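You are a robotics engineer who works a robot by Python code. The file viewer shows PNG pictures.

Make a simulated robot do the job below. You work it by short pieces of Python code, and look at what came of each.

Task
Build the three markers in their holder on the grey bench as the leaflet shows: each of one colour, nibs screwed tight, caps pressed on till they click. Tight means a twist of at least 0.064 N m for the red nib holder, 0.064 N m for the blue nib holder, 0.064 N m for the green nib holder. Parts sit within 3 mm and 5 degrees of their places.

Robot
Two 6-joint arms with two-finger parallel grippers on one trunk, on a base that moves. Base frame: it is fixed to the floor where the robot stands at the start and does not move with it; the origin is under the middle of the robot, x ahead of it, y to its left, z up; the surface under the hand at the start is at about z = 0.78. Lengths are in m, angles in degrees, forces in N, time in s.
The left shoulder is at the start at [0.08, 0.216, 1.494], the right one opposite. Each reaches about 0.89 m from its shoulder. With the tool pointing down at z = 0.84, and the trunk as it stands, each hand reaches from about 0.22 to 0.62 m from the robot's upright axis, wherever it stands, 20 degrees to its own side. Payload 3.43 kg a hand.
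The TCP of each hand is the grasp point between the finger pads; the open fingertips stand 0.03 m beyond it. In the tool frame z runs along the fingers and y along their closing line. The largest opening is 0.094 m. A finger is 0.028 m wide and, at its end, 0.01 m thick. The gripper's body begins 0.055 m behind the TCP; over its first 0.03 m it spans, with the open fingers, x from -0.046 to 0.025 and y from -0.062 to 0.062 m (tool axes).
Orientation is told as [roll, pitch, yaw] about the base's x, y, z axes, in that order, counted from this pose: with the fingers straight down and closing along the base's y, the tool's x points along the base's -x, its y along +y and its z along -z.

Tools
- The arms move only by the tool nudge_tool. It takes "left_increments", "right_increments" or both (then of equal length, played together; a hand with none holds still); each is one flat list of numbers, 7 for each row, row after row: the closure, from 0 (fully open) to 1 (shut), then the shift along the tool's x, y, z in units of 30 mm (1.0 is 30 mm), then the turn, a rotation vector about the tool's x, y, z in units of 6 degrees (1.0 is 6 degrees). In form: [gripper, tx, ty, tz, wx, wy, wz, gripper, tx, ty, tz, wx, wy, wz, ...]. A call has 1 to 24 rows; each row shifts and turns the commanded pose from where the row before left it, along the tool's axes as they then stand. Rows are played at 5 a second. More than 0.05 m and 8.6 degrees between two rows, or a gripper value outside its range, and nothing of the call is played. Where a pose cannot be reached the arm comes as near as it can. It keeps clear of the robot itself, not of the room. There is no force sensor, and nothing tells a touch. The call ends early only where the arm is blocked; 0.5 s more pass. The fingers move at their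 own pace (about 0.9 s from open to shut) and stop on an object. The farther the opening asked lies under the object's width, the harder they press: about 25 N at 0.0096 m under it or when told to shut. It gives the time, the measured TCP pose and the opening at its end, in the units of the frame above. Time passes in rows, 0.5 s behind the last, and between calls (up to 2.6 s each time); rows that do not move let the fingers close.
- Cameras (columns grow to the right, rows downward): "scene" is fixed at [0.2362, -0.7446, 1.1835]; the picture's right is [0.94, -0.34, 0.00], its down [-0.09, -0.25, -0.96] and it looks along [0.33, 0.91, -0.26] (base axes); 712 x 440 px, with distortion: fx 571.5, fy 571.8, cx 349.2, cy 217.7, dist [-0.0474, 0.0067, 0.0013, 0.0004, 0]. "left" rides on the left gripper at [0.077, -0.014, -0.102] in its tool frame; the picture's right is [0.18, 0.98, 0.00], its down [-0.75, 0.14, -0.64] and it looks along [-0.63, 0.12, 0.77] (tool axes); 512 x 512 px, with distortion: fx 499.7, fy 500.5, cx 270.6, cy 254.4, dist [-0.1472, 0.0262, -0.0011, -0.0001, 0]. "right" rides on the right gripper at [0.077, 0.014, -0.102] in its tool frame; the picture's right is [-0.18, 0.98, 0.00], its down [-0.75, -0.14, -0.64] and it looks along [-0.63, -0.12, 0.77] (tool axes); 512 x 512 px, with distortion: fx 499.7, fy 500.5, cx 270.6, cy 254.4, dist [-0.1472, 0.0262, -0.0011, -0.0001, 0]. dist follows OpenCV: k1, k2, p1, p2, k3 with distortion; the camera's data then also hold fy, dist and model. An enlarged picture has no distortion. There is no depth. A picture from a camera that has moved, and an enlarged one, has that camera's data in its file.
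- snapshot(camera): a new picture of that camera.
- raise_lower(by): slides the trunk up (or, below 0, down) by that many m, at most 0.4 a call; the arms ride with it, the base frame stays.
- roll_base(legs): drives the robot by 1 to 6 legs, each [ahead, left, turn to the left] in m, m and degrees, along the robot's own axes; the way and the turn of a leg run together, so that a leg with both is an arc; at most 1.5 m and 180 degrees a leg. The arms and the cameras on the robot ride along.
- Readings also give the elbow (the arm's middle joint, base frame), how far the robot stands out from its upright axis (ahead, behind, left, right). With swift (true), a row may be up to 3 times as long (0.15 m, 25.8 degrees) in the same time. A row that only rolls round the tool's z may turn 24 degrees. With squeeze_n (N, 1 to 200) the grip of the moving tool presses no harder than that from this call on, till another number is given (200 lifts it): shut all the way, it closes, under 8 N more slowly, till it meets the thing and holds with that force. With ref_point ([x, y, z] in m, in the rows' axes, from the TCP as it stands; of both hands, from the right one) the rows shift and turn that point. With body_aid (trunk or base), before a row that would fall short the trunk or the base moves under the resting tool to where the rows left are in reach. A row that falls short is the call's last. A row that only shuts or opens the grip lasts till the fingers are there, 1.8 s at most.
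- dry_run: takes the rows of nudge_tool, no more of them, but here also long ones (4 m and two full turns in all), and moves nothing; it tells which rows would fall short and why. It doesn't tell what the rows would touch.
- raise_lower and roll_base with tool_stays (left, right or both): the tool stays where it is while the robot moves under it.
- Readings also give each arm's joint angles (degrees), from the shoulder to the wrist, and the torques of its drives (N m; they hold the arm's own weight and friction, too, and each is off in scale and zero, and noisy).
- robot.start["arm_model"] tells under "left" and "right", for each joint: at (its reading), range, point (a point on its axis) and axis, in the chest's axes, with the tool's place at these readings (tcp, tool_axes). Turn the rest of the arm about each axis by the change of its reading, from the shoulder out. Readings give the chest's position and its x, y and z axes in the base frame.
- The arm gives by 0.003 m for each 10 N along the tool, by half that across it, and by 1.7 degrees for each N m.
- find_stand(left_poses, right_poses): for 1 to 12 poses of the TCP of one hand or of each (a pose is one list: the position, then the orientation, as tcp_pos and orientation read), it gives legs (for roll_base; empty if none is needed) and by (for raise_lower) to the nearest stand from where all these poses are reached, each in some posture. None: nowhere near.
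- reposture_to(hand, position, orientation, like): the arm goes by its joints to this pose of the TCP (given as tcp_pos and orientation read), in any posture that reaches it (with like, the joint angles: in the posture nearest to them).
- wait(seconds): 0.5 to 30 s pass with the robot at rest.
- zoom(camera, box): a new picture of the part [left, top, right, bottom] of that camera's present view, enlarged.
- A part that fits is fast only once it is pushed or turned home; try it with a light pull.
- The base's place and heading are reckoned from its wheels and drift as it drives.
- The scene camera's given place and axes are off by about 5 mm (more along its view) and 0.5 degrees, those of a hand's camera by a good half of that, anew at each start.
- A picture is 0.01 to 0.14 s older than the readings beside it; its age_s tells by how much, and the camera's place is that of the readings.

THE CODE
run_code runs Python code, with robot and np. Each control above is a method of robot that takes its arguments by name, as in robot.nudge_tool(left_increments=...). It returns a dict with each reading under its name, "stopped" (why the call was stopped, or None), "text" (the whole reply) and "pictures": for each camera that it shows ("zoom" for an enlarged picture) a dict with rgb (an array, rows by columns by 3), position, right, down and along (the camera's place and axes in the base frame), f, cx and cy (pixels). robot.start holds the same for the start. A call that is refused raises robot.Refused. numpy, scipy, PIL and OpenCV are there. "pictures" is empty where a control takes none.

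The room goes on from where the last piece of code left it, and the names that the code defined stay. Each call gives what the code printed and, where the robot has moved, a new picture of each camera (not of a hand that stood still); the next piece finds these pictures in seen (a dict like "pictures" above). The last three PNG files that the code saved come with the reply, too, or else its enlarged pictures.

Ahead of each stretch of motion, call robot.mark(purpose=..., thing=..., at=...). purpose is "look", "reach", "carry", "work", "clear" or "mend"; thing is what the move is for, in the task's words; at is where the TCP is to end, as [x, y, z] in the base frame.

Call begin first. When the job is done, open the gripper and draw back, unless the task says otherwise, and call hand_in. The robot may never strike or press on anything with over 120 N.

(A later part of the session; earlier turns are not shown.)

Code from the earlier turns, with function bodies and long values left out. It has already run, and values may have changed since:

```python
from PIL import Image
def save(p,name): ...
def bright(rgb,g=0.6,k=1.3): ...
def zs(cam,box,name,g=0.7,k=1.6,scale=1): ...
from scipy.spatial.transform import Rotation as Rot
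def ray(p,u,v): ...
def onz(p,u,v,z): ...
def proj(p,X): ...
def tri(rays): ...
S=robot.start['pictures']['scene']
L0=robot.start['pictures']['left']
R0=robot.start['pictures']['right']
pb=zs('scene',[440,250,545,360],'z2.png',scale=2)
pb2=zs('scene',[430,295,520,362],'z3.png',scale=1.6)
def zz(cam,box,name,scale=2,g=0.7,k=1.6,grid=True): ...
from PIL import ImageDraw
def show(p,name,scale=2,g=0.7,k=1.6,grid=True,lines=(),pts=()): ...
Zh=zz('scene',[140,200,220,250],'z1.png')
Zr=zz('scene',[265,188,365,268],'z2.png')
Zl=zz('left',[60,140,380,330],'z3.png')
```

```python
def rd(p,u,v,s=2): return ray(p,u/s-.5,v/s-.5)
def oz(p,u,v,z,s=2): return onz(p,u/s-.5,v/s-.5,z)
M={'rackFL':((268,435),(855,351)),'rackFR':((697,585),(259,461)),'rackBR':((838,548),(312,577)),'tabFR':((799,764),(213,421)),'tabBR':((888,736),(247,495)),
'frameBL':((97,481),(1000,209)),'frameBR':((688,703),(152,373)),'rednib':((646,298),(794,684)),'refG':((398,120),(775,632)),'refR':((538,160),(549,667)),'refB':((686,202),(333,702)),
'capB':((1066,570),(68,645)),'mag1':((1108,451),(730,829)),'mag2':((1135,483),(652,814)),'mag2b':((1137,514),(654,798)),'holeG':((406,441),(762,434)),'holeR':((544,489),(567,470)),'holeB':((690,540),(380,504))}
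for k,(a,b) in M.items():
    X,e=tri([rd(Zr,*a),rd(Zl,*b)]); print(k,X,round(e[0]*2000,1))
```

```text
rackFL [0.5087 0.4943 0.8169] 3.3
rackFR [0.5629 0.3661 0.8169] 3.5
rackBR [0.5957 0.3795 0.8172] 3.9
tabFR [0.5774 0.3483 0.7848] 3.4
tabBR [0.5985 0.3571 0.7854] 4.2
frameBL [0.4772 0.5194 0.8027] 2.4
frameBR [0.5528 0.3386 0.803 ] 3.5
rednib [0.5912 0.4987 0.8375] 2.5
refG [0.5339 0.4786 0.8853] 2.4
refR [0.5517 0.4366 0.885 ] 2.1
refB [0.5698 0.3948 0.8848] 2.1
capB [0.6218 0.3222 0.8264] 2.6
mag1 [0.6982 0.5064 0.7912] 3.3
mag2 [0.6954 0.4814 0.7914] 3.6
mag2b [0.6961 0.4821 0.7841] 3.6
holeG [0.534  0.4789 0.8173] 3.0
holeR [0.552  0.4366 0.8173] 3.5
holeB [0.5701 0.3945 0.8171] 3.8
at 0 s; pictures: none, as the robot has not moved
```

```python
from scipy.optimize import least_squares
ZT=0.782
def vert_h(p,P,u,v,s=2):
    o,d=rd(p,u,v,s); t=((P-o)[:2]@d[:2])/(d[:2]@d[:2]); return (o+t*d)[2]
# holder plate
c=oz(Zh,853,846,ZT); print('plate corner',c,'top',vert_h(Zh,c,853,796))
zp=vert_h(Zh,c,853,796)
pc=[oz(Zh,*q,zp) for q in [(110,441),(853,796),(1291,696)]]; print(pc, np.degrees(np.arctan2(*(pc[0]-pc[1])[1::-1])), np.degrees(np.arctan2(*(pc[2]-pc[1])[1::-1])))
socks={'red':dict(b=[(303,469),(411,480),(537,458)],t=[(283,252),(397,261),(519,238),(529,205),(418,195),(293,217)],i=[(329,240),(401,247),(479,231),(484,212),(412,206),(335,220)]),
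'blue':dict(b=[(549,584),(666,597),(792,570)],t=[(529,358),(651,369),(775,343),(781,308),(665,297),(539,322)],i=[(576,346),(653,353),(732,337),(737,317),(662,310),(581,325)]),
'green':dict(b=[(815,709),(937,722),(1068,692)],t=[(799,475),(924,487),(1053,458),(1055,421),(933,408),(805,435)],i=[(846,463),(926,470),(1006,452),(1008,430),(931,422),(848,439)])}
for k,s in socks.items():
    B=[oz(Zh,*q,zp) for q in s['b']]
    h=np.mean([vert_h(Zh,B[i],*s['t'][i]) for i in range(3)])
    T=np.array([oz(Zh,*q,h) for q in s['t']]); I=np.array([oz(Zh,*q,h) for q in s['i']])
    C=T.mean(0); print(k,C,I.mean(0),np.linalg.norm(T-C,axis=1),np.linalg.norm(I-C,axis=1),np.degrees(np.arctan2((T-C)[:,1],(T-C)[:,0])).round(1))
Zb1=zz('scene',[462,303,508,346],'z1.png')
Zb2=zz('scene',[455,265,505,305],'z2.png')
Zb3=zz('scene',[474,250,534,286],'z3.png')
```

```text
plate corner [0.3122 0.5151 0.782 ] top 0.7886186202091356
[array([0.2274, 0.7193, 0.7886]), array([0.3127, 0.5151, 0.7886]), array([0.3701, 0.5389, 0.7886])] 112.66442492664456 22.530025101365194
red [0.2695 0.702  0.8205] [0.2696 0.7031 0.8205] [0.0187 0.0186 0.0184 0.0185 0.0188 0.019 ] [0.0111 0.0108 0.0109 0.012  0.0125 0.0123] [-154.8  -96.5  -37.8   23.3   82.8  141.6]
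blue [0.2989 0.6318 0.8205] [0.299  0.6325 0.8205] [0.0186 0.0189 0.0183 0.0184 0.0189 0.0185] [0.0113 0.0106 0.0111 0.0118 0.0119 0.0121] [-156.4  -96.1  -36.9   23.5   83.   142.9]
green [0.3284 0.5619 0.8204] [0.3284 0.5625 0.8204] [0.0186 0.0191 0.0183 0.0182 0.0192 0.0186] [0.0115 0.011  0.011  0.0116 0.0122 0.0122] [-155.6  -96.8  -36.4   22.7   83.1  142.1]
at 0 s; pictures: z1.png, z2.png, z3.png
```

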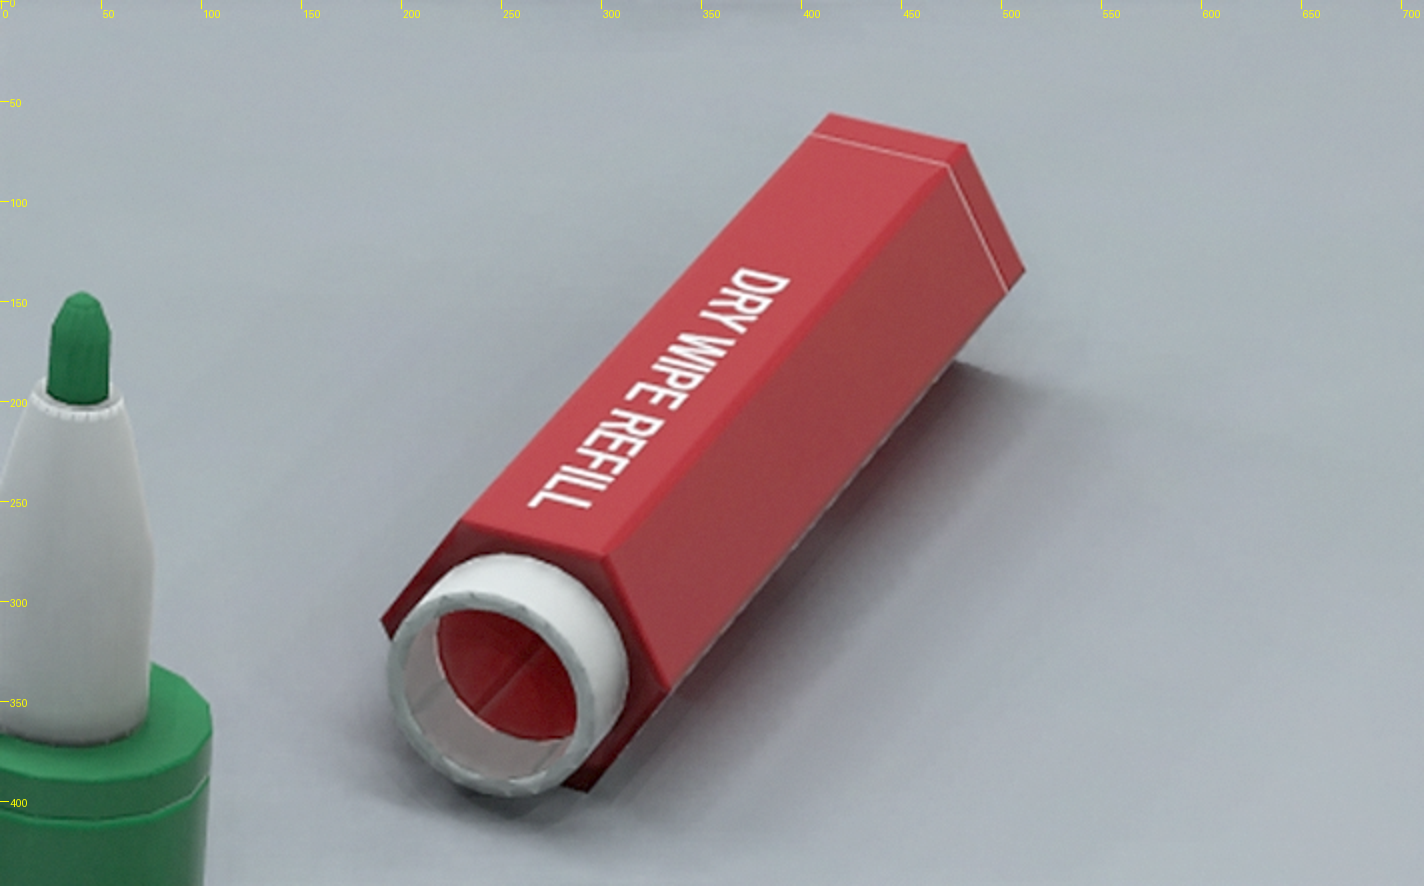

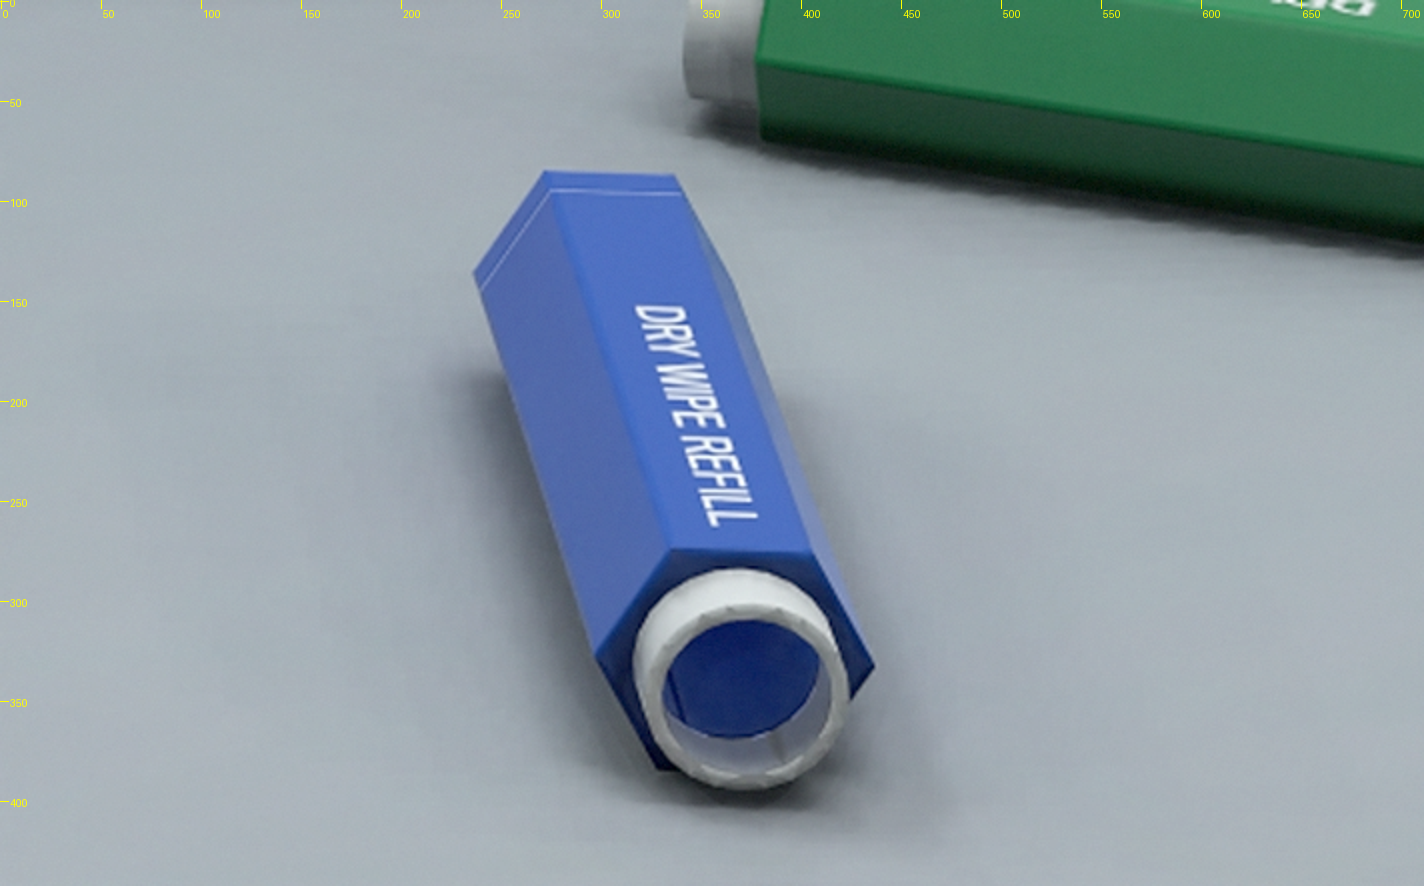

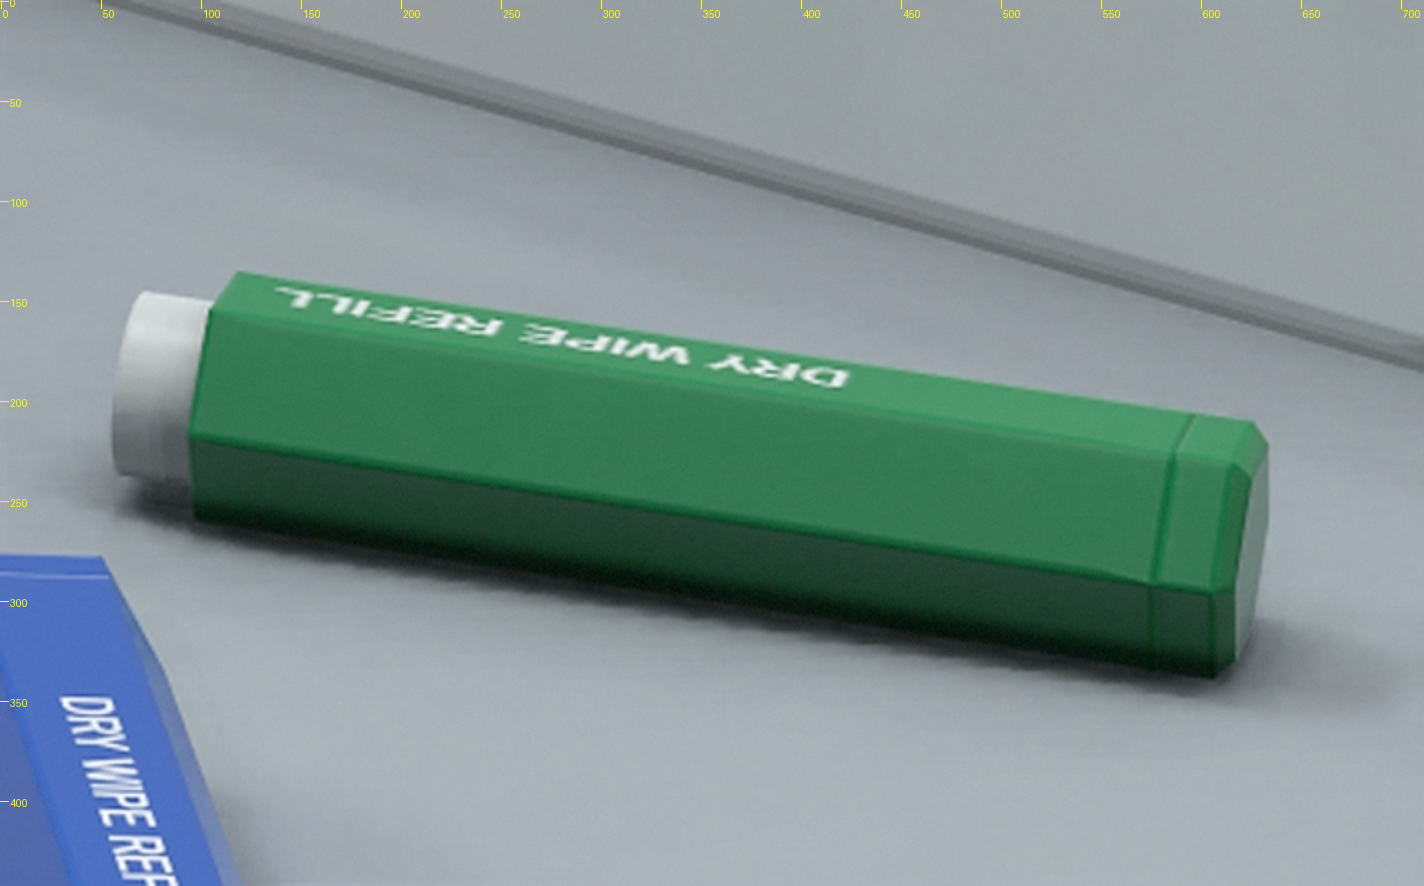

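```python
def pd(p,X,s=2): return (proj(p,X)+.5)*s
# barrel vertex: s along axis from shoulder (0) to chamfer start (-L); k vertex angle from the left side (looking along open dir), going over the top
def bv(c,hd,Rr,s,ang,zt=ZT):
    o=np.array([np.cos(hd),np.sin(hd),0]); lf=np.array([-o[1],o[0],0]); a=np.radians(ang)
    return np.array([c[0],c[1],zt+Rr*np.sqrt(3)/2])+o*s+Rr*(lf*np.cos(a)+np.array([0,0,1])*np.sin(a))
obsB={'red':(Zb1,[(0,0,669,690),(0,60,608,557),(0,120,463,519),(0,180,381,621),(0,300,588,793),(1,0,1025,270),(1,60,966,144),(1,120,829,113)],(0.68,-0.08,np.radians(220))),
'blue':(Zb2,[(0,0,875,666),(0,60,812,551),(0,120,671,548),(0,180,594,654),(0,240,657,770),(1,180,473,272),(1,120,545,171),(1,60,675,175)],(0.774,0.054,np.radians(242))),
'green':(Zb3,[(0,120,239,271),(0,60,209,310),(0,0,189,434),(0,300,195,521),(1,120,1253,421),(1,60,1230,464),(1,0,1214,590),(1,300,1215,679)],(0.858,0.185,np.radians(131)))}
BAR={}
for k,(p,ob,x0) in obsB.items():
    f=lambda x:np.concatenate([pd(p,bv(x[:2],x[2],x[3],-x[4]*e,a))[0]-[u,v] for e,a,u,v in ob])
    r=least_squares(f,list(x0)+[0.011,0.09],x_scale=[1,1,10,1,1]); print(k,r.x,np.degrees(r.x[2]),np.abs(r.fun).max()); BAR[k]=r.x
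Zn=zz('scene',[400,272,480,362],'z1.png')
Zc=zz('scene',[285,255,325,292],'z2.png')
Zf=zz('scene',[140,105,310,250],'z3.png')
```

```text
red [ 0.6777 -0.0853  3.8085  0.0109  0.0832] 218.21157242966012 2.543319870133473
blue [0.768  0.0423 4.2741 0.0109 0.0831] 244.88551448678817 1.9124072171518947
green [0.8524 0.1662 2.34   0.0108 0.0832] 134.0740500171845 2.4037433260577927
at 0 s; pictures: z1.png, z2.png, z3.png
```

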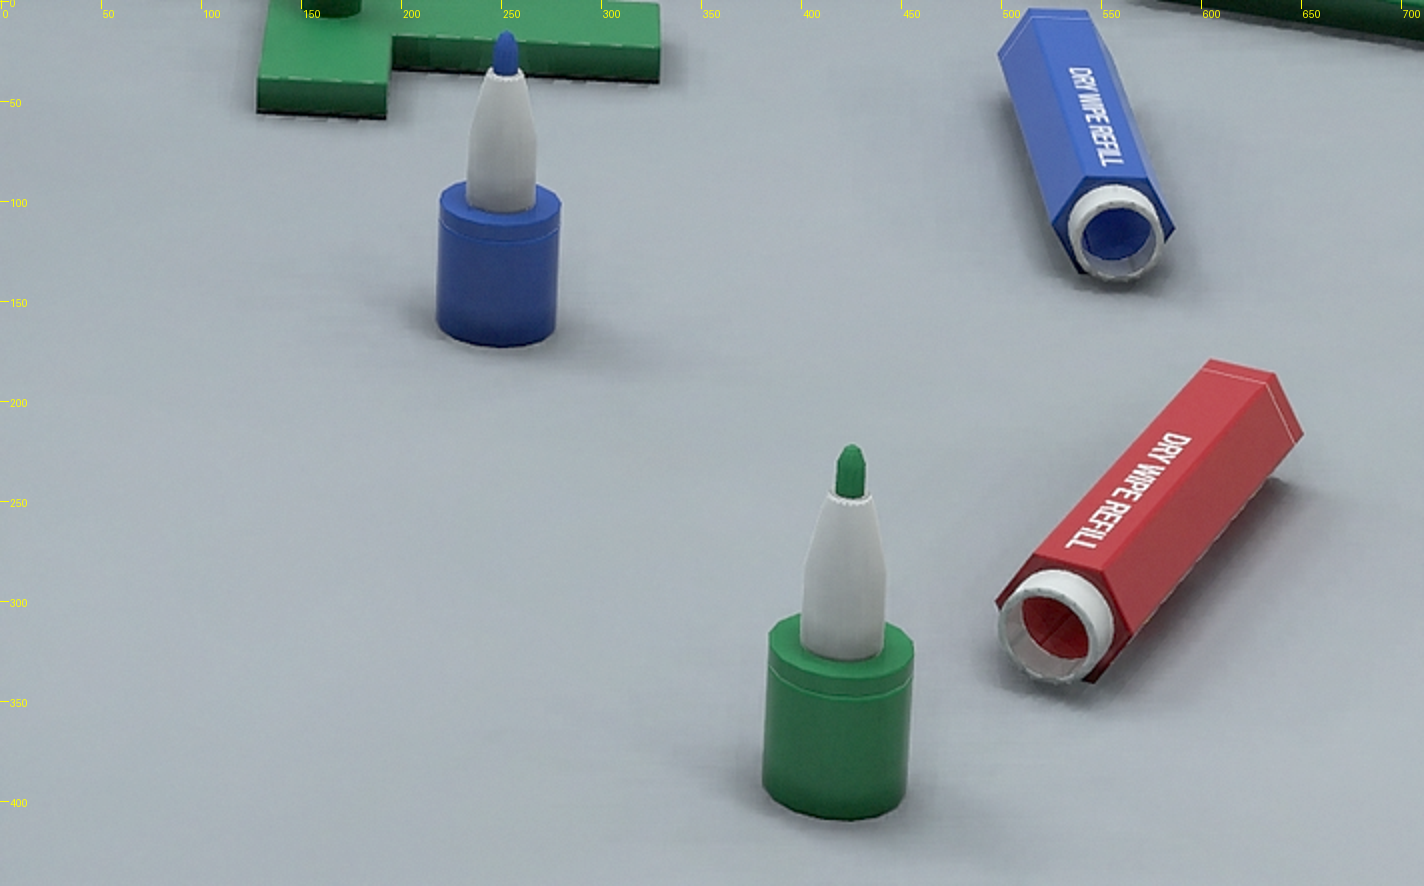

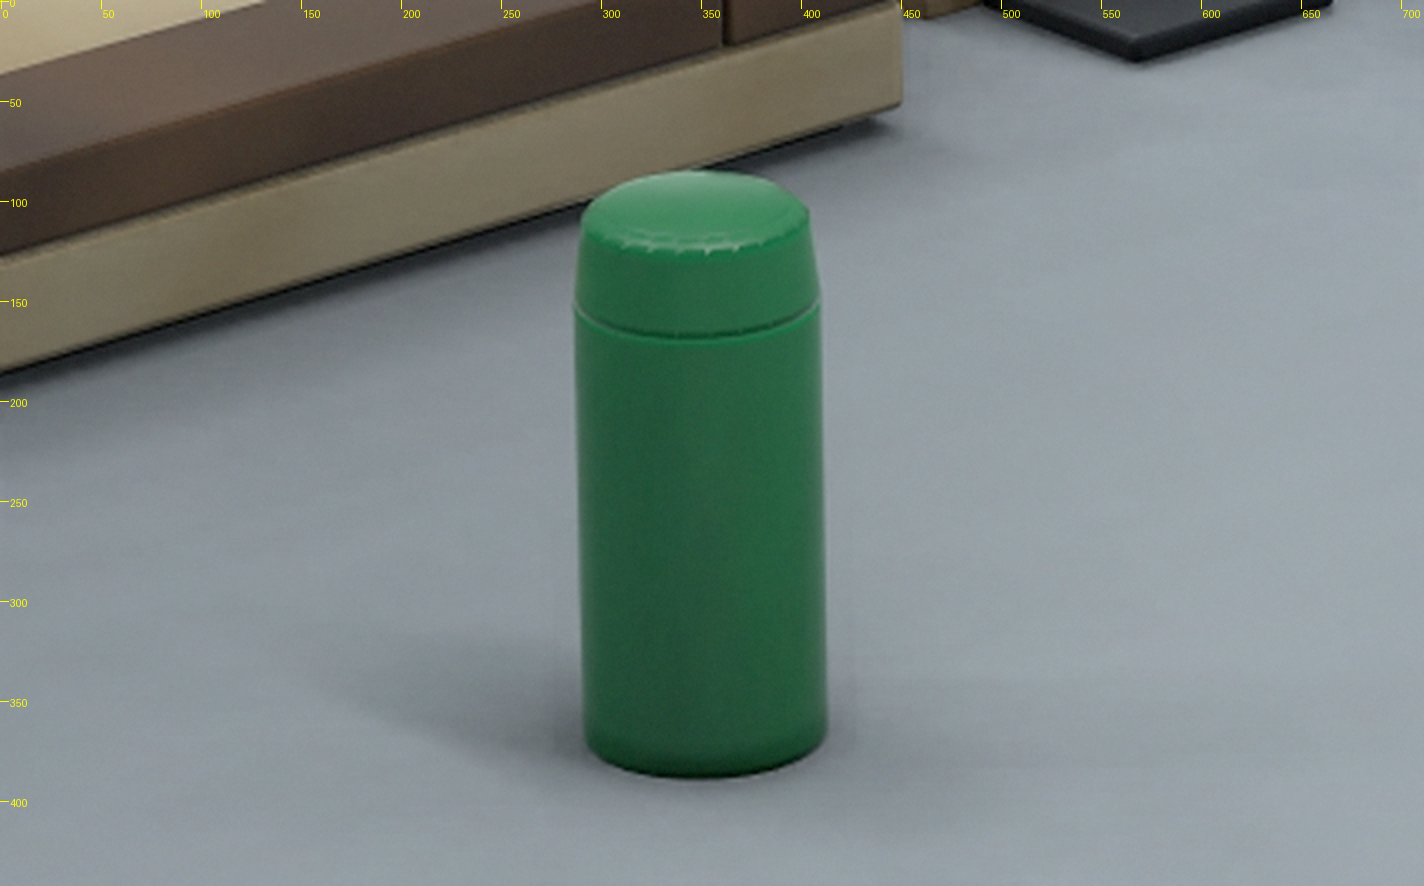

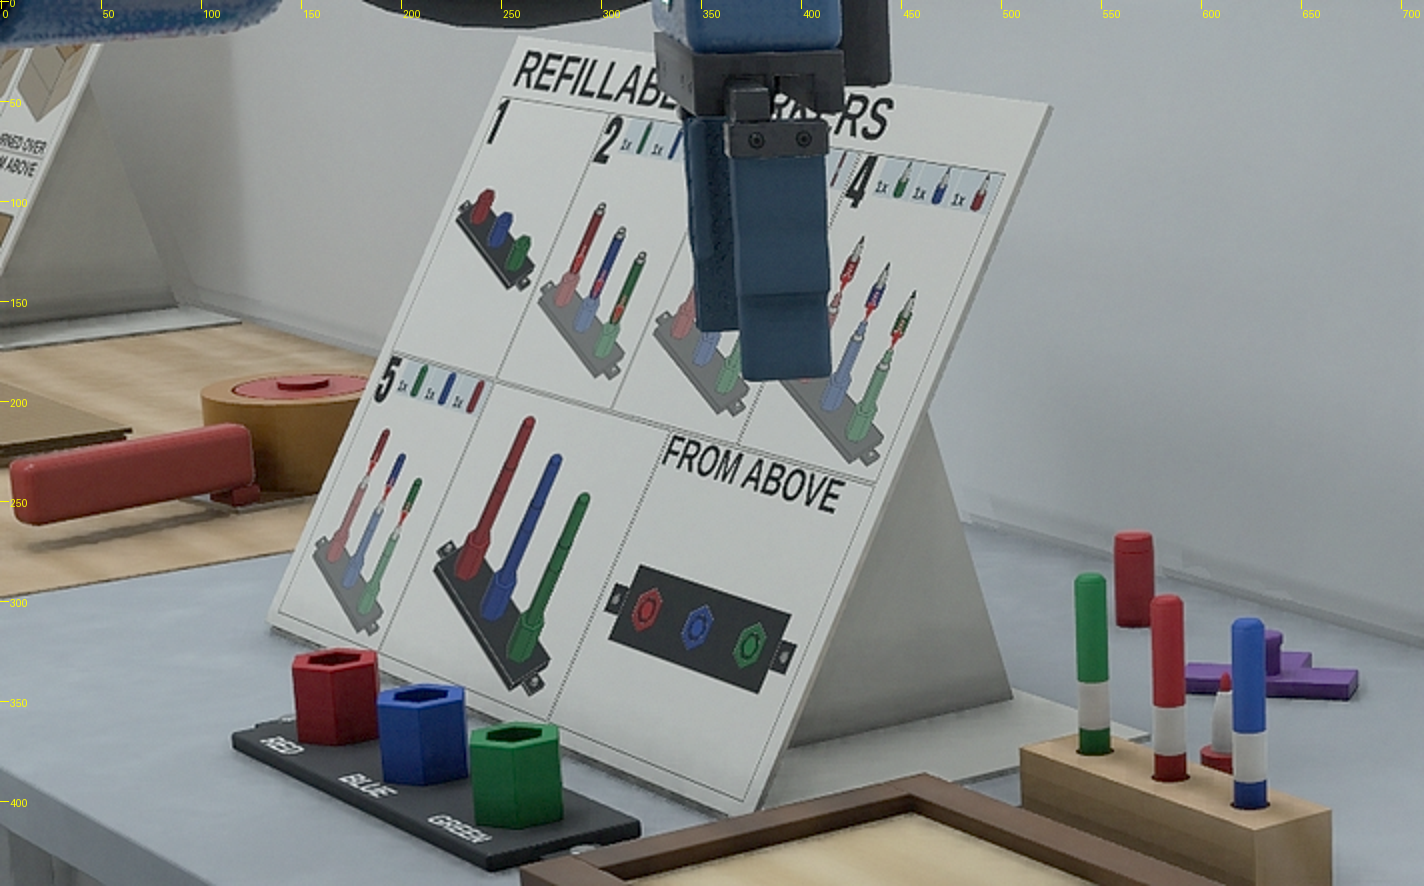

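```python
HB=np.radians(22.7); EA=np.array([np.cos(HB),np.sin(HB),0]); EL=np.array([-np.sin(HB),np.cos(HB),0]); EZ=np.array([0,0,1.])
def al(X): X=np.array(X,float); return np.array([X[:2]@EA[:2],X[:2]@EL[:2]]+list(X[2:]))
def xy(a,l,z=0): return a*EA+l*EL+z*EZ
def stand(p,ul,ur,vb,tops):
    # ul,ur: silhouette columns at the foot, vb lowest row
    F=oz(p,(ul+ur)/2,vb,ZT); o=np.array(p['position']); dd=(F-o); 
    r=(ur-ul)/2/2/p['f']*(dd@np.array(p['along'])); dd[2]=0; dd/=np.linalg.norm(dd)
    C=F+dd*r
    return C,2*r,[round(vert_h(p,C,u,v)-ZT,4) for u,v in tops]
P0={}
for k,a in {'nibG':(Zn,763,907,821,[(841,639),(850,497),(852,444)]),'nibB':(Zn,437,556,348,[(500,200),(506,75),(507,31)]),
 'capG':(Zc,584,828,779,[(697,303),(696,215),(696,175)]),'capB':(Zr,1017,1116,807,[(1066,612),(1066,564)]),'capR':(Zr,443,516,216,[(478,74),(478,39)])}.items():
    C,D,h=stand(*a); P0[k]=C; print(k,C,al(C),round(D,4),h)
LB=oz(Zf,272,633,ZT); LR=oz(Zf,745,826,ZT); print('leaf',al(LB),al(LR))
Lc=onz(L0,404,38,ZT+.006); print('leaf corner from left cam',al(Lc))
def onplane(o,d,n,c): return o+d*(c-o@n)/(d@n)
lr=al(Lc)[1]
for q in [(1053,106),(930,412),(1012,698),(1150,738),(762,808)]: print(q,al(onplane(*rd(Zf,*q),EL,lr)))
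print(al(onplane(*rd(Zf,518,37),EL,al(LB)[1])))
for k,x in BAR.items(): print(k,al(x[:2]),np.degrees(x[2]-HB))
for X in [(0.2695,0.702),(0.2989,0.6318),(0.3284,0.5619),(0.5339,0.4786),(0.5517,0.4366),(0.5698,0.3948),(0.5912,0.4987)]: print(al(X))
for k,q in {'near':(481,438),'farR':(659,299),'left':(72,209),'back':(520,262),'purple':(316,218),'bluemag':(374,233),'redmag':(431,251),'greenmag':(410,278),'yellow':(555,322),'orange':(590,301),'box':(549,402)}.items(): print(k,al(onz(S,*q,ZT)))
```

```text
nibG [ 0.6282 -0.1038  0.782 ] [ 0.5395 -0.3382  0.782 ] 0.0208 [np.float64(0.0236), np.float64(0.0461), np.float64(0.0544)]
nibB [0.6559 0.0608 0.782 ] [ 0.6286 -0.197   0.782 ] 0.0206 [np.float64(0.0232), np.float64(0.0464), np.float64(0.0545)]
capG [0.4976 0.2114 0.782 ] [0.5406 0.003  0.782 ] 0.0188 [np.float64(0.0354), np.float64(0.0426), np.float64(0.0458)]
capB [0.6206 0.3213 0.782 ] [0.6965 0.0569 0.782 ] 0.0186 [np.float64(0.0355), np.float64(0.045)]
capR [0.6309 0.7965 0.782 ] [0.8894 0.4913 0.782 ] 0.0187 [np.float64(0.0352), np.float64(0.0444)]
leaf [0.5819 0.7492 0.782 ] [0.586  0.3401 0.782 ]
leaf corner from left cam [0.5828 0.3232 0.788 ]
(1053, 106) [0.7293 0.3232 1.0471]
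(930, 412) [0.6669 0.3232 0.935 ]
(1012, 698) [0.7001 0.3232 0.8149]
(1150, 738) [0.7684 0.3232 0.7849]
(762, 808) [0.5838 0.3232 0.7936]
[0.7286 0.7492 1.048 ]
red [ 0.5923 -0.3402] 195.51157242966013
blue [ 0.7249 -0.2574] 222.18551448678815
green [ 0.8505 -0.1756] 111.3740500171845
[0.5195 0.5436]
[0.5196 0.4675]
[0.5198 0.3916]
[0.6772 0.2355]
[0.6775 0.1899]
[0.678  0.1443]
[0.7379 0.2319]
near [ 0.4055 -0.4798  0.782 ]
farR [ 0.9586 -0.4726  0.782 ]
left [0.4093 0.9027 0.782 ]
back [ 0.9491 -0.1997  0.782 ]
purple [0.8577 0.3537 0.782 ]
bluemag [0.8734 0.1527 0.782 ]
redmag [ 0.8688 -0.028   0.782 ]
greenmag [ 0.7132 -0.1039  0.782 ]
yellow [ 0.7381 -0.3906  0.782 ]
orange [ 0.8605 -0.3916  0.782 ]
box [ 0.5247 -0.4967  0.782 ]
at 0 s; pictures: none, as the robot has not moved
```

```python
print('shelf',al(onplane(*ray(S,147,331),EL,0.87)), al(onz(S,147,331,0.3)))
AM=robot.start['arm_model']
def rot(ax,deg): return Rot.from_rotvec(np.array(ax,float)/np.linalg.norm(ax)*np.radians(deg)).as_matrix()
def rod(a,t):
    K=np.array([[0,-a[2],a[1]],[a[2],0,-a[0]],[-a[1],a[0],0]]); return np.eye(3)+np.sin(t)*K+(1-np.cos(t))*K@K
def fk(q,h='left',full=False):
    m=AM[h]; Rm=np.eye(3); t=np.zeros(3); P=[];A=[]
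    for i in range(7):
        p=np.array(m['point'][i]); a=np.array(m['axis'][i],float)
        P.append(Rm@p+t); A.append(Rm@a)
        if i==2: continue
        Ri=rod(a/np.linalg.norm(a),np.radians(q[i]-m['at'][i]))
        t=t+Rm@(p-Ri@p); Rm=Rm@Ri
    X=Rm@np.array(m['tcp'])+t; T=Rm@np.array(m['tool_axes']).T
    return (X,T,np.array(P),np.array(A)) if full else (X,T)
IDX=[0,1,3,4,5,6]
def ik(X,T,q0,h='left',it=60):
    q=np.array(q0,float)
    for _ in range(it):
        x,t,P,A=fk(q,h,True)
        e=np.r_[X-x,Rot.from_matrix(T@t.T).as_rotvec()*0.2]
        if np.linalg.norm(e)<1e-5: break
        J=np.array([np.r_[np.cross(A[i],x-P[i]),A[i]*0.2] for i in IDX]).T
        dq=J.T@np.linalg.solve(J@J.T+1e-5*np.eye(6),e); dq*=min(1,0.3/np.abs(dq).max())
        q[IDX]+=np.degrees(dq)
    return q,np.linalg.norm(e)
def margin(q,h='left'):
    r=np.array(AM[h]['range']); return np.minimum(q-r[:,0],r[:,1]-q)[IDX]
def Rz(d): return rot([0,0,1],d)
T0=np.diag([-1.,1,-1])
def ori2T(o): return Rot.from_euler('xyz',o,degrees=True).as_matrix()@T0
def T2ori(T): return Rot.from_matrix(T@T0).as_euler('xyz',degrees=True)
def Ttilt(head,tilt,camtop):
    # fingers point towards base heading 'head', 'tilt' degrees from straight down; camtop: camera on the far/upper side
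    T=Rz(head)@rot([0,1,0],-tilt)@T0
    return T@Rz(180) if camtop else T
def tochest(X,T,st,zc):
    Rb=Rz(st[2]); return Rb.T@(np.array(X)-np.array([st[0],st[1],zc])),Rb.T@T
def solve(X,T,st,zc,h='left',q0=None):
    x,t=tochest(X,T,st,zc)
    if q0 is None:
        sh=np.array(AM[h]['point'][1]); w=x-t[:,2]*0.205-sh
        j1=np.degrees(np.arctan2(w[1],w[0]))*(1 if h=='left' else -1)
        q0=[j1,20,0,70,0,-80,0]
        best=None
        for j7 in (-120,0,120):
            q0[6]=j7; q,e=ik(x,t,q0,h); q[6]=(q[6]+180)%360-180
            if e<1e-3: return q,e
        return q,e
    return ik(x,t,q0,h)
print(solve(robot.start['left_tcp_pos'],ori2T([0,0,0]),(0,0,0),1.4942))
SOCK={'red':np.array([0.2695,0.702]),'blue':np.array([0.2989,0.6318]),'green':np.array([0.3284,0.5619])}
def gp(k,s=0.02):
    x=BAR[k]; return np.array([x[0]-s*np.cos(x[2]),x[1]-s*np.sin(x[2]),ZT+0.0094])
def report(a0,l0,hd):
    st=tuple(xy(a0,l0)[:2])+(22.7+hd,)
    print('stand',np.round(st,3))
    def row(n,X,T,zs=(1.5,1.45,1.4,1.35,1.3,1.25,1.2)):
        ok=[]
        for zc in zs:
            q,e=solve(X,T,st,zc)
            if e<1e-3 and margin(q)[:5].min()>1.5 and q[3]>18: ok.append((zc,q))
        print(' ',n,[z for z,_ in ok],ok[0][1].round(0) if ok else q.round(0))
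    for k,tl in (('red',20),('blue',35),('green',35)):
        T=Ttilt(np.degrees(BAR[k][2])-180,tl,False); row('pick '+k,gp(k)-T[:,2]*0.018,T)
        for hh in (-30,30,90):
            T=Ttilt(22.7+hh,90-tl,True); row('   place %d'%hh,np.r_[SOCK[k],0.89]-T[:,2]*0.018,T)
    for k in SOCK: row('above '+k,np.r_[SOCK[k],1.0],Ttilt(60,0,False)); row('at '+k,np.r_[SOCK[k],0.9],Ttilt(60,0,False))
    for k in P0: row(k,P0[k]+[0,0,0.035],Ttilt(0,0,False))
report(0.14,0.0,-20)
```

```text
shelf [0.5768 0.87   0.3572] [0.6215 0.984  0.3   ]
(array([  33.6704,    8.7571,    0.    ,  101.2647,   -0.0029, -110.0272,  -33.6767]), np.float64(6.775216519658435e-06))
stand [0.129 0.054 2.7  ]
  pick red [1.35, 1.3, 1.25, 1.2] [-45.  50.   0.  20. -21. -68.  88.]
     place -30 [1.45, 1.4, 1.35] [104.  32.   0.  27.  60. -99.  52.]
     place 30 [1.5, 1.45, 1.4, 1.35, 1.3, 1.25, 1.2] [ 99.  -6.   0.  71.  86. -46.  74.]
     place 90 [1.5, 1.45, 1.4, 1.35, 1.3, 1.25, 1.2] [ 55.  -4.   0.  69. -84. -51. -73.]
  pick blue [1.2] [-35.  49.   0.  44. -35. -97.  94.]
     place -30 [1.5, 1.45, 1.4, 1.35] [ 99.  10.   0.  62.  51. -95.  64.]
     place 30 [1.5, 1.45, 1.4, 1.35, 1.3, 1.25, 1.2] [ 90. -18.   0.  92.  55. -40. 107.]
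     place 90 [1.5, 1.45, 1.4, 1.35, 1.3, 1.25, 1.2] [ 45. -12.   0.  87. -58. -61. -91.]
  pick green [1.3, 1.25, 1.2] [ -6.  42.   0.  40.  28. -58. -53.]
     place -30 [1.5, 1.45, 1.4, 1.35] [ 97.  -3.   0.  78.  52. -94.  68.]
     place 30 [1.5, 1.45, 1.4, 1.35, 1.3] [ 80. -28.   0.  98.  55. -30. 111.]
     place 90 [1.5, 1.45, 1.4, 1.35, 1.3, 1.25, 1.2] [ 28. -16.   0.  90. -57. -74. -81.]
  above red [1.5] [  78.   13.    0.   92.   -0. -106.  -21.]
  at red [1.5, 1.45, 1.4] [ 78.  13.   0.  74.  -0. -87. -21.]
  above blue [1.5] [  72.    4.    0.  105.   -0. -108.  -14.]
  at blue [1.5, 1.45, 1.4] [ 72.   3.   0.  88.  -0. -90. -14.]
  above green [1.5] [  63.   -5.    0.  114.   -0. -109.   -6.]
  at green [1.5, 1.45, 1.4] [ 63.  -6.   0.  97.  -0. -91.  -6.]
  nibG [1.35, 1.3, 1.25, 1.2] [-44.  40.   0.  44.   0. -83.  41.]
  nibB [1.45, 1.4, 1.35, 1.3, 1.25] [-28.  30.   0.  42.   0. -72.  25.]
  capG [1.5, 1.45, 1.4, 1.35, 1.3] [-14.  -5.   0.  81.   0. -76.  12.]
  capB [1.5, 1.45, 1.4, 1.35, 1.3] [  4.  16.   0.  54.   0. -70.  -7.]
  capR [] [ 48.  74.   0.   2.  -0. -76. -50.]
at 0 s; pictures: none, as the robot has not moved
```

```python
for q in [(133,300),(160,322),(30,322)]: print('floor/wall',al(onz(S,*q,0)))
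# box on the green table, from both cameras
print('box corner',[al(tri([ray(S,*a),ray(R0,*b)])[0]) for a,b in [((549,402),(305,66)),((660,317),(456,318))]])
def boxpts(x0,x1,y0,y1,z0,z1,n=4):
    return np.array([[x,y,z] for x in np.linspace(x0,x1,n) for y in np.linspace(y0,y1,n+2) for z in np.linspace(z0,z1,n)])
def hand_spheres(w):
    B=boxpts(-0.046,0.025,-0.062,0.062,-0.125,-0.055,6)
    F=np.r_[boxpts(-0.014,0.014,w/2,w/2+0.01,0,0.03,3),boxpts(-0.014,0.014,w/2,w/2+0.018,-0.055,0,4)]
    F=np.r_[F,F*[1,-1,1]]
    C=np.array([[0.085,-0.0155,-0.112],[0.06,-0.01,-0.125],[0,0,-0.14],[0,0,-0.17],[0,0,-0.205]])
    return np.r_[F,B,C],np.r_[np.zeros(len(F)+len(B)),0.024,0.012,0.042,0.042,0.045],len(F)
def sd_box(P,c,Rm,h):
    q=np.abs((P-c)@Rm)-h; return np.linalg.norm(np.maximum(q,0),axis=1)+np.minimum(q.max(1),0)
def sd_cyl(P,c,r,z0,z1):
    q=np.c_[np.linalg.norm(P[:,:2]-c[:2],axis=1)-r,np.abs(P[:,2]-(z0+z1)/2)-(z1-z0)/2]
    return np.linalg.norm(np.maximum(q,0),axis=1)+np.minimum(q.max(1),0)
RB=np.c_[EA,EL,EZ]
def abox(a0,a1,l0,l1,z0,z1): return ('b',xy((a0+a1)/2,(l0+l1)/2,(z0+z1)/2),RB,np.array([a1-a0,l1-l0,z1-z0])/2)
up=np.array(xy(0.7293-0.583,0,1.047-0.788)); Ll=np.linalg.norm(up); up/=Ll
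OBS={'table':abox(0.405,0.96,-0.48,0.9,0.74,ZT),'wall':abox(0.985,1.2,-2,2,0,3),
'leaflet':('b',xy(0.656,0.536,0.9175),np.c_[up,EL,np.cross(up,EL)],np.array([Ll/2,0.214,0.004])),
'leafback':abox(0.64,0.71,0.323,0.75,0.78,0.92),'rack':abox(0.659,0.696,0.12,0.26,0.78,0.817),'frame':abox(0.45,0.642,0.098,0.296,0.78,0.803),
'plate':abox(0.487,0.55,0.354,0.578,0.78,0.7886)}
for k in SOCK: OBS['sock'+k]=('c',SOCK[k],0.0187,0.78,0.8205)
REF={'green':np.array([0.5339,0.4786]),'red':np.array([0.5517,0.4366]),'blue':np.array([0.5698,0.3948])}
for k in REF: OBS['ref'+k]=('c',REF[k],0.006,0.78,0.885)
P0['nibR']=np.array([0.5912,0.4987,ZT])
for k in P0: OBS[k]=('c',P0[k],0.0105,0.78,ZT+(0.055 if 'nib' in k else 0.045))
for k,(a,l) in dict(purple=(0.865,0.37),bluemag=(0.875,0.15),redmag=(0.875,-0.02),greenmag=(0.72,-0.095),yellow=(0.745,-0.39),orange=(0.865,-0.39)).items(): OBS[k]=('c',xy(a,l),0.048,0.78,ZT+0.008); OBS[k+'knob']=('c',xy(a,l),0.02,0.78,ZT+0.026)
def clear(X,T,w,q=None,zc=None,skip=(),held=None):
    P,r,nf=hand_spheres(w); P=P@T.T+X
    if held is not None:
        P=np.r_[P,held[0]@T.T+X]; r=np.r_[r,np.full(len(held[0]),held[1])]
    if q is not None:
        _,_,J,_=fk(q,'left',True); J=J@Rz(ST[2]).T+[ST[0],ST[1],zc]
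        t=np.linspace(0,1,10)[:,None]
        P=np.r_[P,J[3]+(J[5]-J[3])*t,J[1]+(J[3]-J[1])*t]; r=np.r_[r,np.linspace(0.052,0.04,10),np.full(10,0.055)]
    out={}
    for k,o in OBS.items():
        if k in skip: continue
        out[k]=float(((sd_box(P,*o[1:]) if o[0]=='b' else sd_cyl(P,*o[1:]))-r).min())
    return sorted(out.items(),key=lambda a:a[1])
def chk(n,X,T,w=0.035,zs=(1.5,1.45,1.4,1.37,1.35,1.33,1.3,1.27),skip=()):
    ok=[]
    for zc in zs:
        q,e=solve(X,T,ST,zc)
        if e<1e-3 and margin(q)[:5].min()>1.5 and q[3]>16: ok.append((zc,q))
    if ok:
        zc,q=ok[0] if 1.35 not in [z for z,_ in ok] else [o for o in ok if o[0]==1.35][0]
        print(' ',n,[z for z,_ in ok],q.round(0),[(k,round(v,3)) for k,v in clear(X,T,w,q,zc,skip)[:3]])
    else: print(' ',n,'NO',q.round(0),e)
ST=tuple(xy(0.145,-0.045)[:2])+(22.7-35,); print(ST)
for k,tl in (('red',25),('blue',25),('green',25)):
    T=Ttilt(np.degrees(BAR[k][2])-180,tl,False); chk('pick '+k,gp(k)-T[:,2]*0.0247,T)
    T=Ttilt(22.7+90,90-tl,True); chk('   above',np.r_[SOCK[k],0.90]-T[:,2]*0.0247,T); chk('   place',np.r_[SOCK[k],0.854]-T[:,2]*0.0247,T)
for k in SOCK: chk('above '+k,np.r_[SOCK[k],1.0],Ttilt(40,0,False)); chk('at '+k,np.r_[SOCK[k],0.905],Ttilt(40,0,False))
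for k in REF: chk('ref '+k,np.r_[REF[k],0.895],Ttilt(40,0,False),skip=['ref'+k])
for k in P0: chk(k,P0[k]+[0,0,0.037],Ttilt(0,0,False),skip=[k])
for hd in (55,65,75,85):
  for tl in (45,55,65):
    T=Ttilt(22.7+hd,tl,True); chk('capR %d %d'%(hd,tl),P0['capR']+[0,0,0.035]-T[:,2]*0.018,T,skip=['capR','refgreen','refred','refblue','nibR'])
```

```text
floor/wall [0.9523 1.97   0.    ]
floor/wall [0.942  1.6309 0.    ]
floor/wall [0.478  2.0478 0.    ]
box corner [array([ 0.4464, -0.538 ,  0.8376]), array([ 0.7567, -0.5399,  0.8372])]
(np.float64(0.15113379487575007), np.float64(0.014442162111495113), -12.3)
  pick red [1.45, 1.4, 1.37, 1.35, 1.33, 1.3, 1.27] [-33.  21.   0.  71. -25. -89.  83.] [('table', -0.001), ('nibG', 0.017), ('yellow', 0.068)]
     above [1.5, 1.45, 1.4, 1.37, 1.35, 1.33, 1.3, 1.27] [  88.   -7.    0.  106.  -46.  -49. -129.] [('leaflet', 0.048), ('leafback', 0.058), ('sockred', 0.065)]
     place [1.5, 1.45, 1.4, 1.37, 1.35, 1.33, 1.3, 1.27] [  88.   -7.    0.   97.  -52.  -44. -120.] [('sockred', 0.019), ('sockblue', 0.025), ('leaflet', 0.026)]
  pick blue [1.4, 1.37, 1.35, 1.33, 1.3, 1.27] [-15.  28.   0.  61. -25. -89.  93.] [('table', -0.001), ('nibB', 0.041), ('yellow', 0.059)]
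     above [1.5, 1.45, 1.4, 1.37, 1.35, 1.33, 1.3, 1.27] [  78.  -16.    0.  114.  -53.  -56. -119.] [('leaflet', 0.048), ('leafback', 0.058), ('sockblue', 0.065)]
     place [1.5, 1.45, 1.4, 1.37, 1.35, 1.33, 1.3, 1.27] [  78.  -16.    0.  105.  -58.  -51. -111.] [('sockblue', 0.019), ('sockgreen', 0.025), ('leaflet', 0.026)]
  pick green [1.4, 1.37, 1.35, 1.33, 1.3, 1.27] [ 14.  29.   0.  58.  19. -71. -51.] [('table', -0.001), ('wall', 0.067), ('greenmagknob', 0.067)]
     above [1.5, 1.45, 1.4, 1.37, 1.35, 1.33, 1.3, 1.27] [  63.  -23.    0.  119.  -60.  -68. -108.] [('leaflet', 0.053), ('leafback', 0.059), ('sockgreen', 0.065)]
     place [1.5, 1.45, 1.4, 1.37, 1.35, 1.33, 1.3, 1.27] [  63.  -23.    0.  110.  -63.  -64. -100.] [('sockgreen', 0.019), ('leaflet', 0.034), ('frame', 0.043)]
  above red [1.5, 1.45] [ 103.   23.    0.   78.   -0. -101.  -51.] [('leafback', 0.111), ('leaflet', 0.122), ('sockred', 0.149)]
  at red [1.5, 1.45, 1.4, 1.37, 1.35, 1.33] [ 103.   24.    0.   86.   -0. -110.  -51.] [('sockred', 0.054), ('sockblue', 0.061), ('leafback', 0.071)]
  above blue [1.5] [  99.   12.    0.   95.   -0. -106.  -47.] [('leafback', 0.111), ('leaflet', 0.122), ('sockblue', 0.149)]
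  at blue [1.5, 1.45, 1.4, 1.37] [ 99.  11.   0.  78.  -0. -89. -47.] [('sockblue', 0.054), ('sockgreen', 0.061), ('sockred', 0.061)]
  above green [1.5] [  94.    1.    0.  107.   -0. -109.  -41.] [('leafback', 0.111), ('leaflet', 0.122), ('sockgreen', 0.149)]
  at green [1.5, 1.45, 1.4] [ 94.   0.   0.  91.  -0. -92. -41.] [('sockgreen', 0.054), ('sockblue', 0.061), ('leafback', 0.07)]
  ref green [1.5, 1.45, 1.4, 1.37] [ 59.   3.   0.  86.  -0. -89.  -6.] [('refred', 0.01), ('leaflet', 0.014), ('leafback', 0.033)]
  ref red [1.5, 1.45, 1.4, 1.37] [ 52.   1.   0.  89.  -0. -90.   0.] [('refgreen', 0.01), ('refblue', 0.01), ('rack', 0.048)]
  ref blue [1.5, 1.45, 1.4, 1.37] [ 45.  -1.   0.  91.  -0. -90.   8.] [('refred', 0.01), ('rack', 0.048), ('refgreen', 0.048)]
  nibG [1.5, 1.45, 1.4, 1.37, 1.35, 1.33, 1.3, 1.27] [-29.  19.   0.  79.   0. -98.  41.] [('table', 0.007), ('nibB', 0.099), ('yellow', 0.143)]
  nibB [1.5, 1.45, 1.4, 1.37, 1.35, 1.33, 1.3] [  -9.    8.    0.   93.    0. -101.   21.] [('table', 0.007), ('greenmag', 0.058), ('greenmagknob', 0.08)]
  capG [1.5, 1.45, 1.4, 1.37, 1.35, 1.33, 1.3] [  13.  -21.    0.  122.    0. -101.   -1.] [('table', 0.007), ('frame', 0.059), ('capB', 0.093)]
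  capB [1.5, 1.45, 1.4, 1.37, 1.35, 1.33, 1.3] [  30.    1.    0.  102.   -0. -103.  -18.] [('table', 0.007), ('refblue', 0.022), ('rack', 0.025)]
  capR NO [ 71.  64.   0.  14.  -0. -77. -59.] 0.04996418605207478
  nibR [1.5, 1.45, 1.4, 1.37, 1.35, 1.33, 1.3] [  55.   12.    0.   89.   -0. -100.  -43.] [('table', 0.007), ('refred', 0.009), ('rack', 0.015)]
  capR 55 45 [1.37, 1.35, 1.33, 1.3, 1.27] [  66.   35.    0.   44.  -27.  -40. -141.] [('leaflet', -0.032), ('table', 0.017), ('purpleknob', 0.03)]
  capR 55 55 [1.37, 1.35, 1.33, 1.3, 1.27] [  65.   31.    0.   44.  -43.  -31. -126.] [('leaflet', -0.015), ('leafback', 0.012), ('purpleknob', 0.015)]
  capR 55 65 [1.37, 1.35, 1.33, 1.3, 1.27] [ 64.  31.   0.  39. -75. -25. -95.] [('leafback', -0.005), ('leaflet', -0.002), ('purpleknob', 0.004)]
  capR 65 45 [1.37, 1.35, 1.33, 1.3, 1.27] [  63.   39.    0.   36.  -38.  -43. -122.] [('leaflet', -0.017), ('table', 0.017), ('purpleknob', 0.032)]
  capR 65 55 [1.37, 1.35, 1.33, 1.3, 1.27] [  62.   37.    0.   35.  -56.  -38. -106.] [('leaflet', 0.001), ('table', 0.017), ('purpleknob', 0.019)]
  capR 65 65 [1.35, 1.33, 1.3, 1.27] [ 60.  39.   0.  24. -85. -36. -77.] [('purpleknob', 0.005), ('leaflet', 0.015), ('purple', 0.016)]
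  capR 75 45 [1.33, 1.3, 1.27] [  61.   44.    0.   31.  -43.  -51. -110.] [('leaflet', -0.004), ('table', 0.017), ('purpleknob', 0.034)]
  capR 75 55 [1.33, 1.3, 1.27] [ 59.  42.   0.  28. -60. -47. -95.] [('leaflet', 0.015), ('table', 0.017), ('purpleknob', 0.022)]
  capR 75 65 [1.3, 1.27] [ 58.  38.   0.  36. -71. -49. -89.] [('purpleknob', 0.007), ('purple', 0.016), ('table', 0.017)]
  capR 85 45 [1.3, 1.27] [  60.   49.    0.   26.  -46.  -59. -101.] [('leaflet', 0.006), ('table', 0.017), ('purpleknob', 0.034)]
  capR 85 55 [1.27] [ 57.  44.   0.  37. -55. -62. -98.] [('table', 0.017), ('purpleknob', 0.022), ('purple', 0.031)]
  capR 85 65 [1.27] [ 56.  45.   0.  27. -71. -60. -84.] [('purpleknob', 0.007), ('purple', 0.016), ('table', 0.017)]
at 0 s; pictures: none, as the robot has not moved
```

```python
OBS['wall']=abox(0.958,1.2,-2,2,0,3)
LOG=[]
def brief(r):
    print('t',r['clock'],'stopped',r['stopped'],'tcp',r['left_tcp_pos'],r['left_orientation'],'w',r['left_grip_width'],'q',r['left_joint angles'],'tq',r['left_joint torques'],'chest',r['chest position'],'base',r['robot x, y, heading'])
robot.mark(purpose='reach',thing='red barrel',at=[0.69,-0.075,0.816])
r=robot.roll_base(legs=[[0.145,0.035,-9.3]])
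print(r['text']); last=r
```

```text
clock: 2.2
left_tcp_pos: [0.6245, 0.3888, 1.0115]
left_orientation: [0.0, 0.0, -9.2]
left_grip_width: 0.0941
left_joint angles: [33.5, 8.7, 0.0, 101.2, 0.0, -109.9, -33.5]
left_joint torques: [-0.08, 10.72, 0.12, 5.97, -0.05, -0.02, -0.11]
left_elbow: [0.3432, 0.2626, 1.1403]
right_tcp_pos: [0.6612, -0.4063, 1.086]
right_orientation: [0.0, -0.1, -9.3]
right_grip_width: 0.094
right_joint angles: [14.3, 29.1, 0.0, 84.9, 0.0, -114.0, -14.3]
right_joint torques: [1.5, 15.23, -1.77, 7.82, -0.24, -0.15, -0.27]
right_elbow: [0.3809, -0.2838, 1.196]
trunk travel left (down, up): [-0.826, 0.014]
robot x, y, heading: [0.1471, 0.0241, -9.3]
stands out: [0.624, 0.395, 0.5, 0.405]
chest position: [0.1432, 0.0239, 1.4939]
chest axes: [[0.9872, -0.1593, 0.0011], [0.1593, 0.9872, 0.0001], [-0.0011, 0.0001, 1.0]]
at 2 s; pictures: scene, right, left
```

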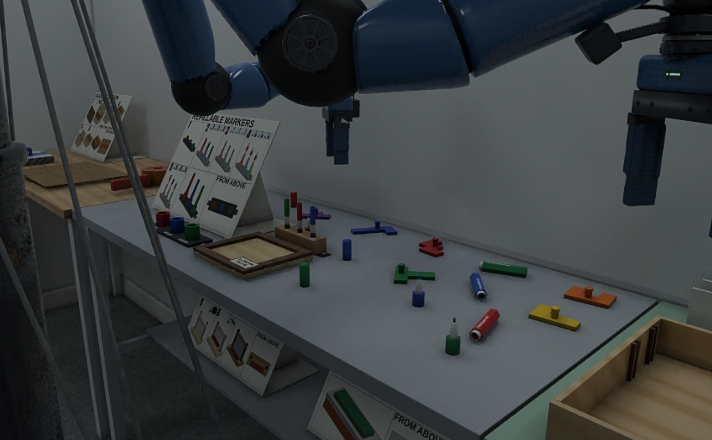

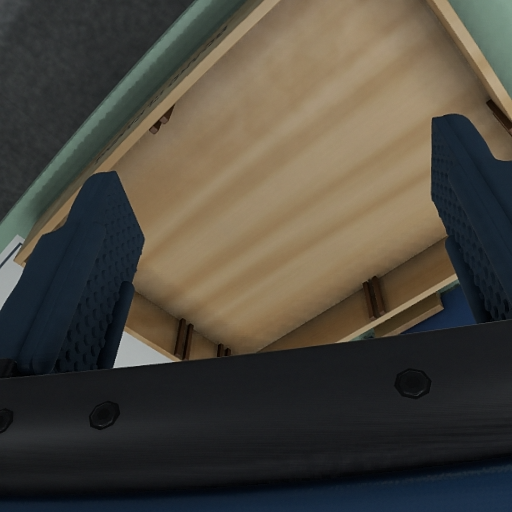

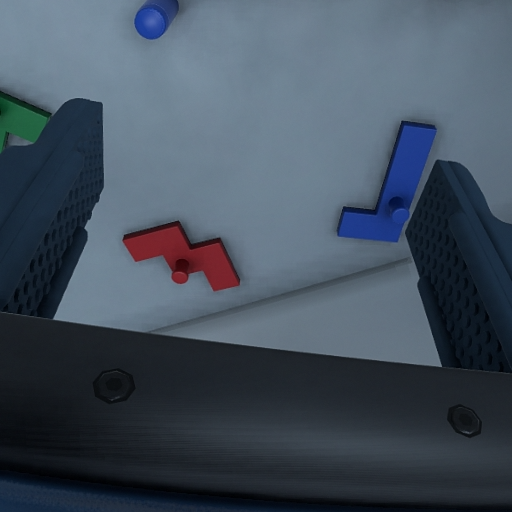

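```python
L1=r['pictures'].get('left') if r['pictures'] else seen['left']
print({a:b for a,b in L1.items() if a!='rgb'})
p=zz('scene',[195,120,280,172],'z1.png',grid=False)
Zt1=zz('left',[0,80,200,280],'z2.png')
Zt2=zz('left',[330,140,512,322],'z3.png')
```

```text
{'position': array([0.5456, 0.3871, 1.11  ]), 'right': array([-0.0248,  0.9997, -0.0015]), 'down': array([0.7657, 0.02  , 0.643 ]), 'along': array([ 0.6428,  0.0147, -0.7659]), 'f': 499.7, 'cx': 270.6, 'cy': 254.4, 'fy': 500.5, 'dist': array([-0.1472,  0.0262, -0.0011, -0.0001,  0.    ]), 'model': 'radial', 'age_s': 0.024}
at 2 s; pictures: z1.png, z2.png, z3.png
```

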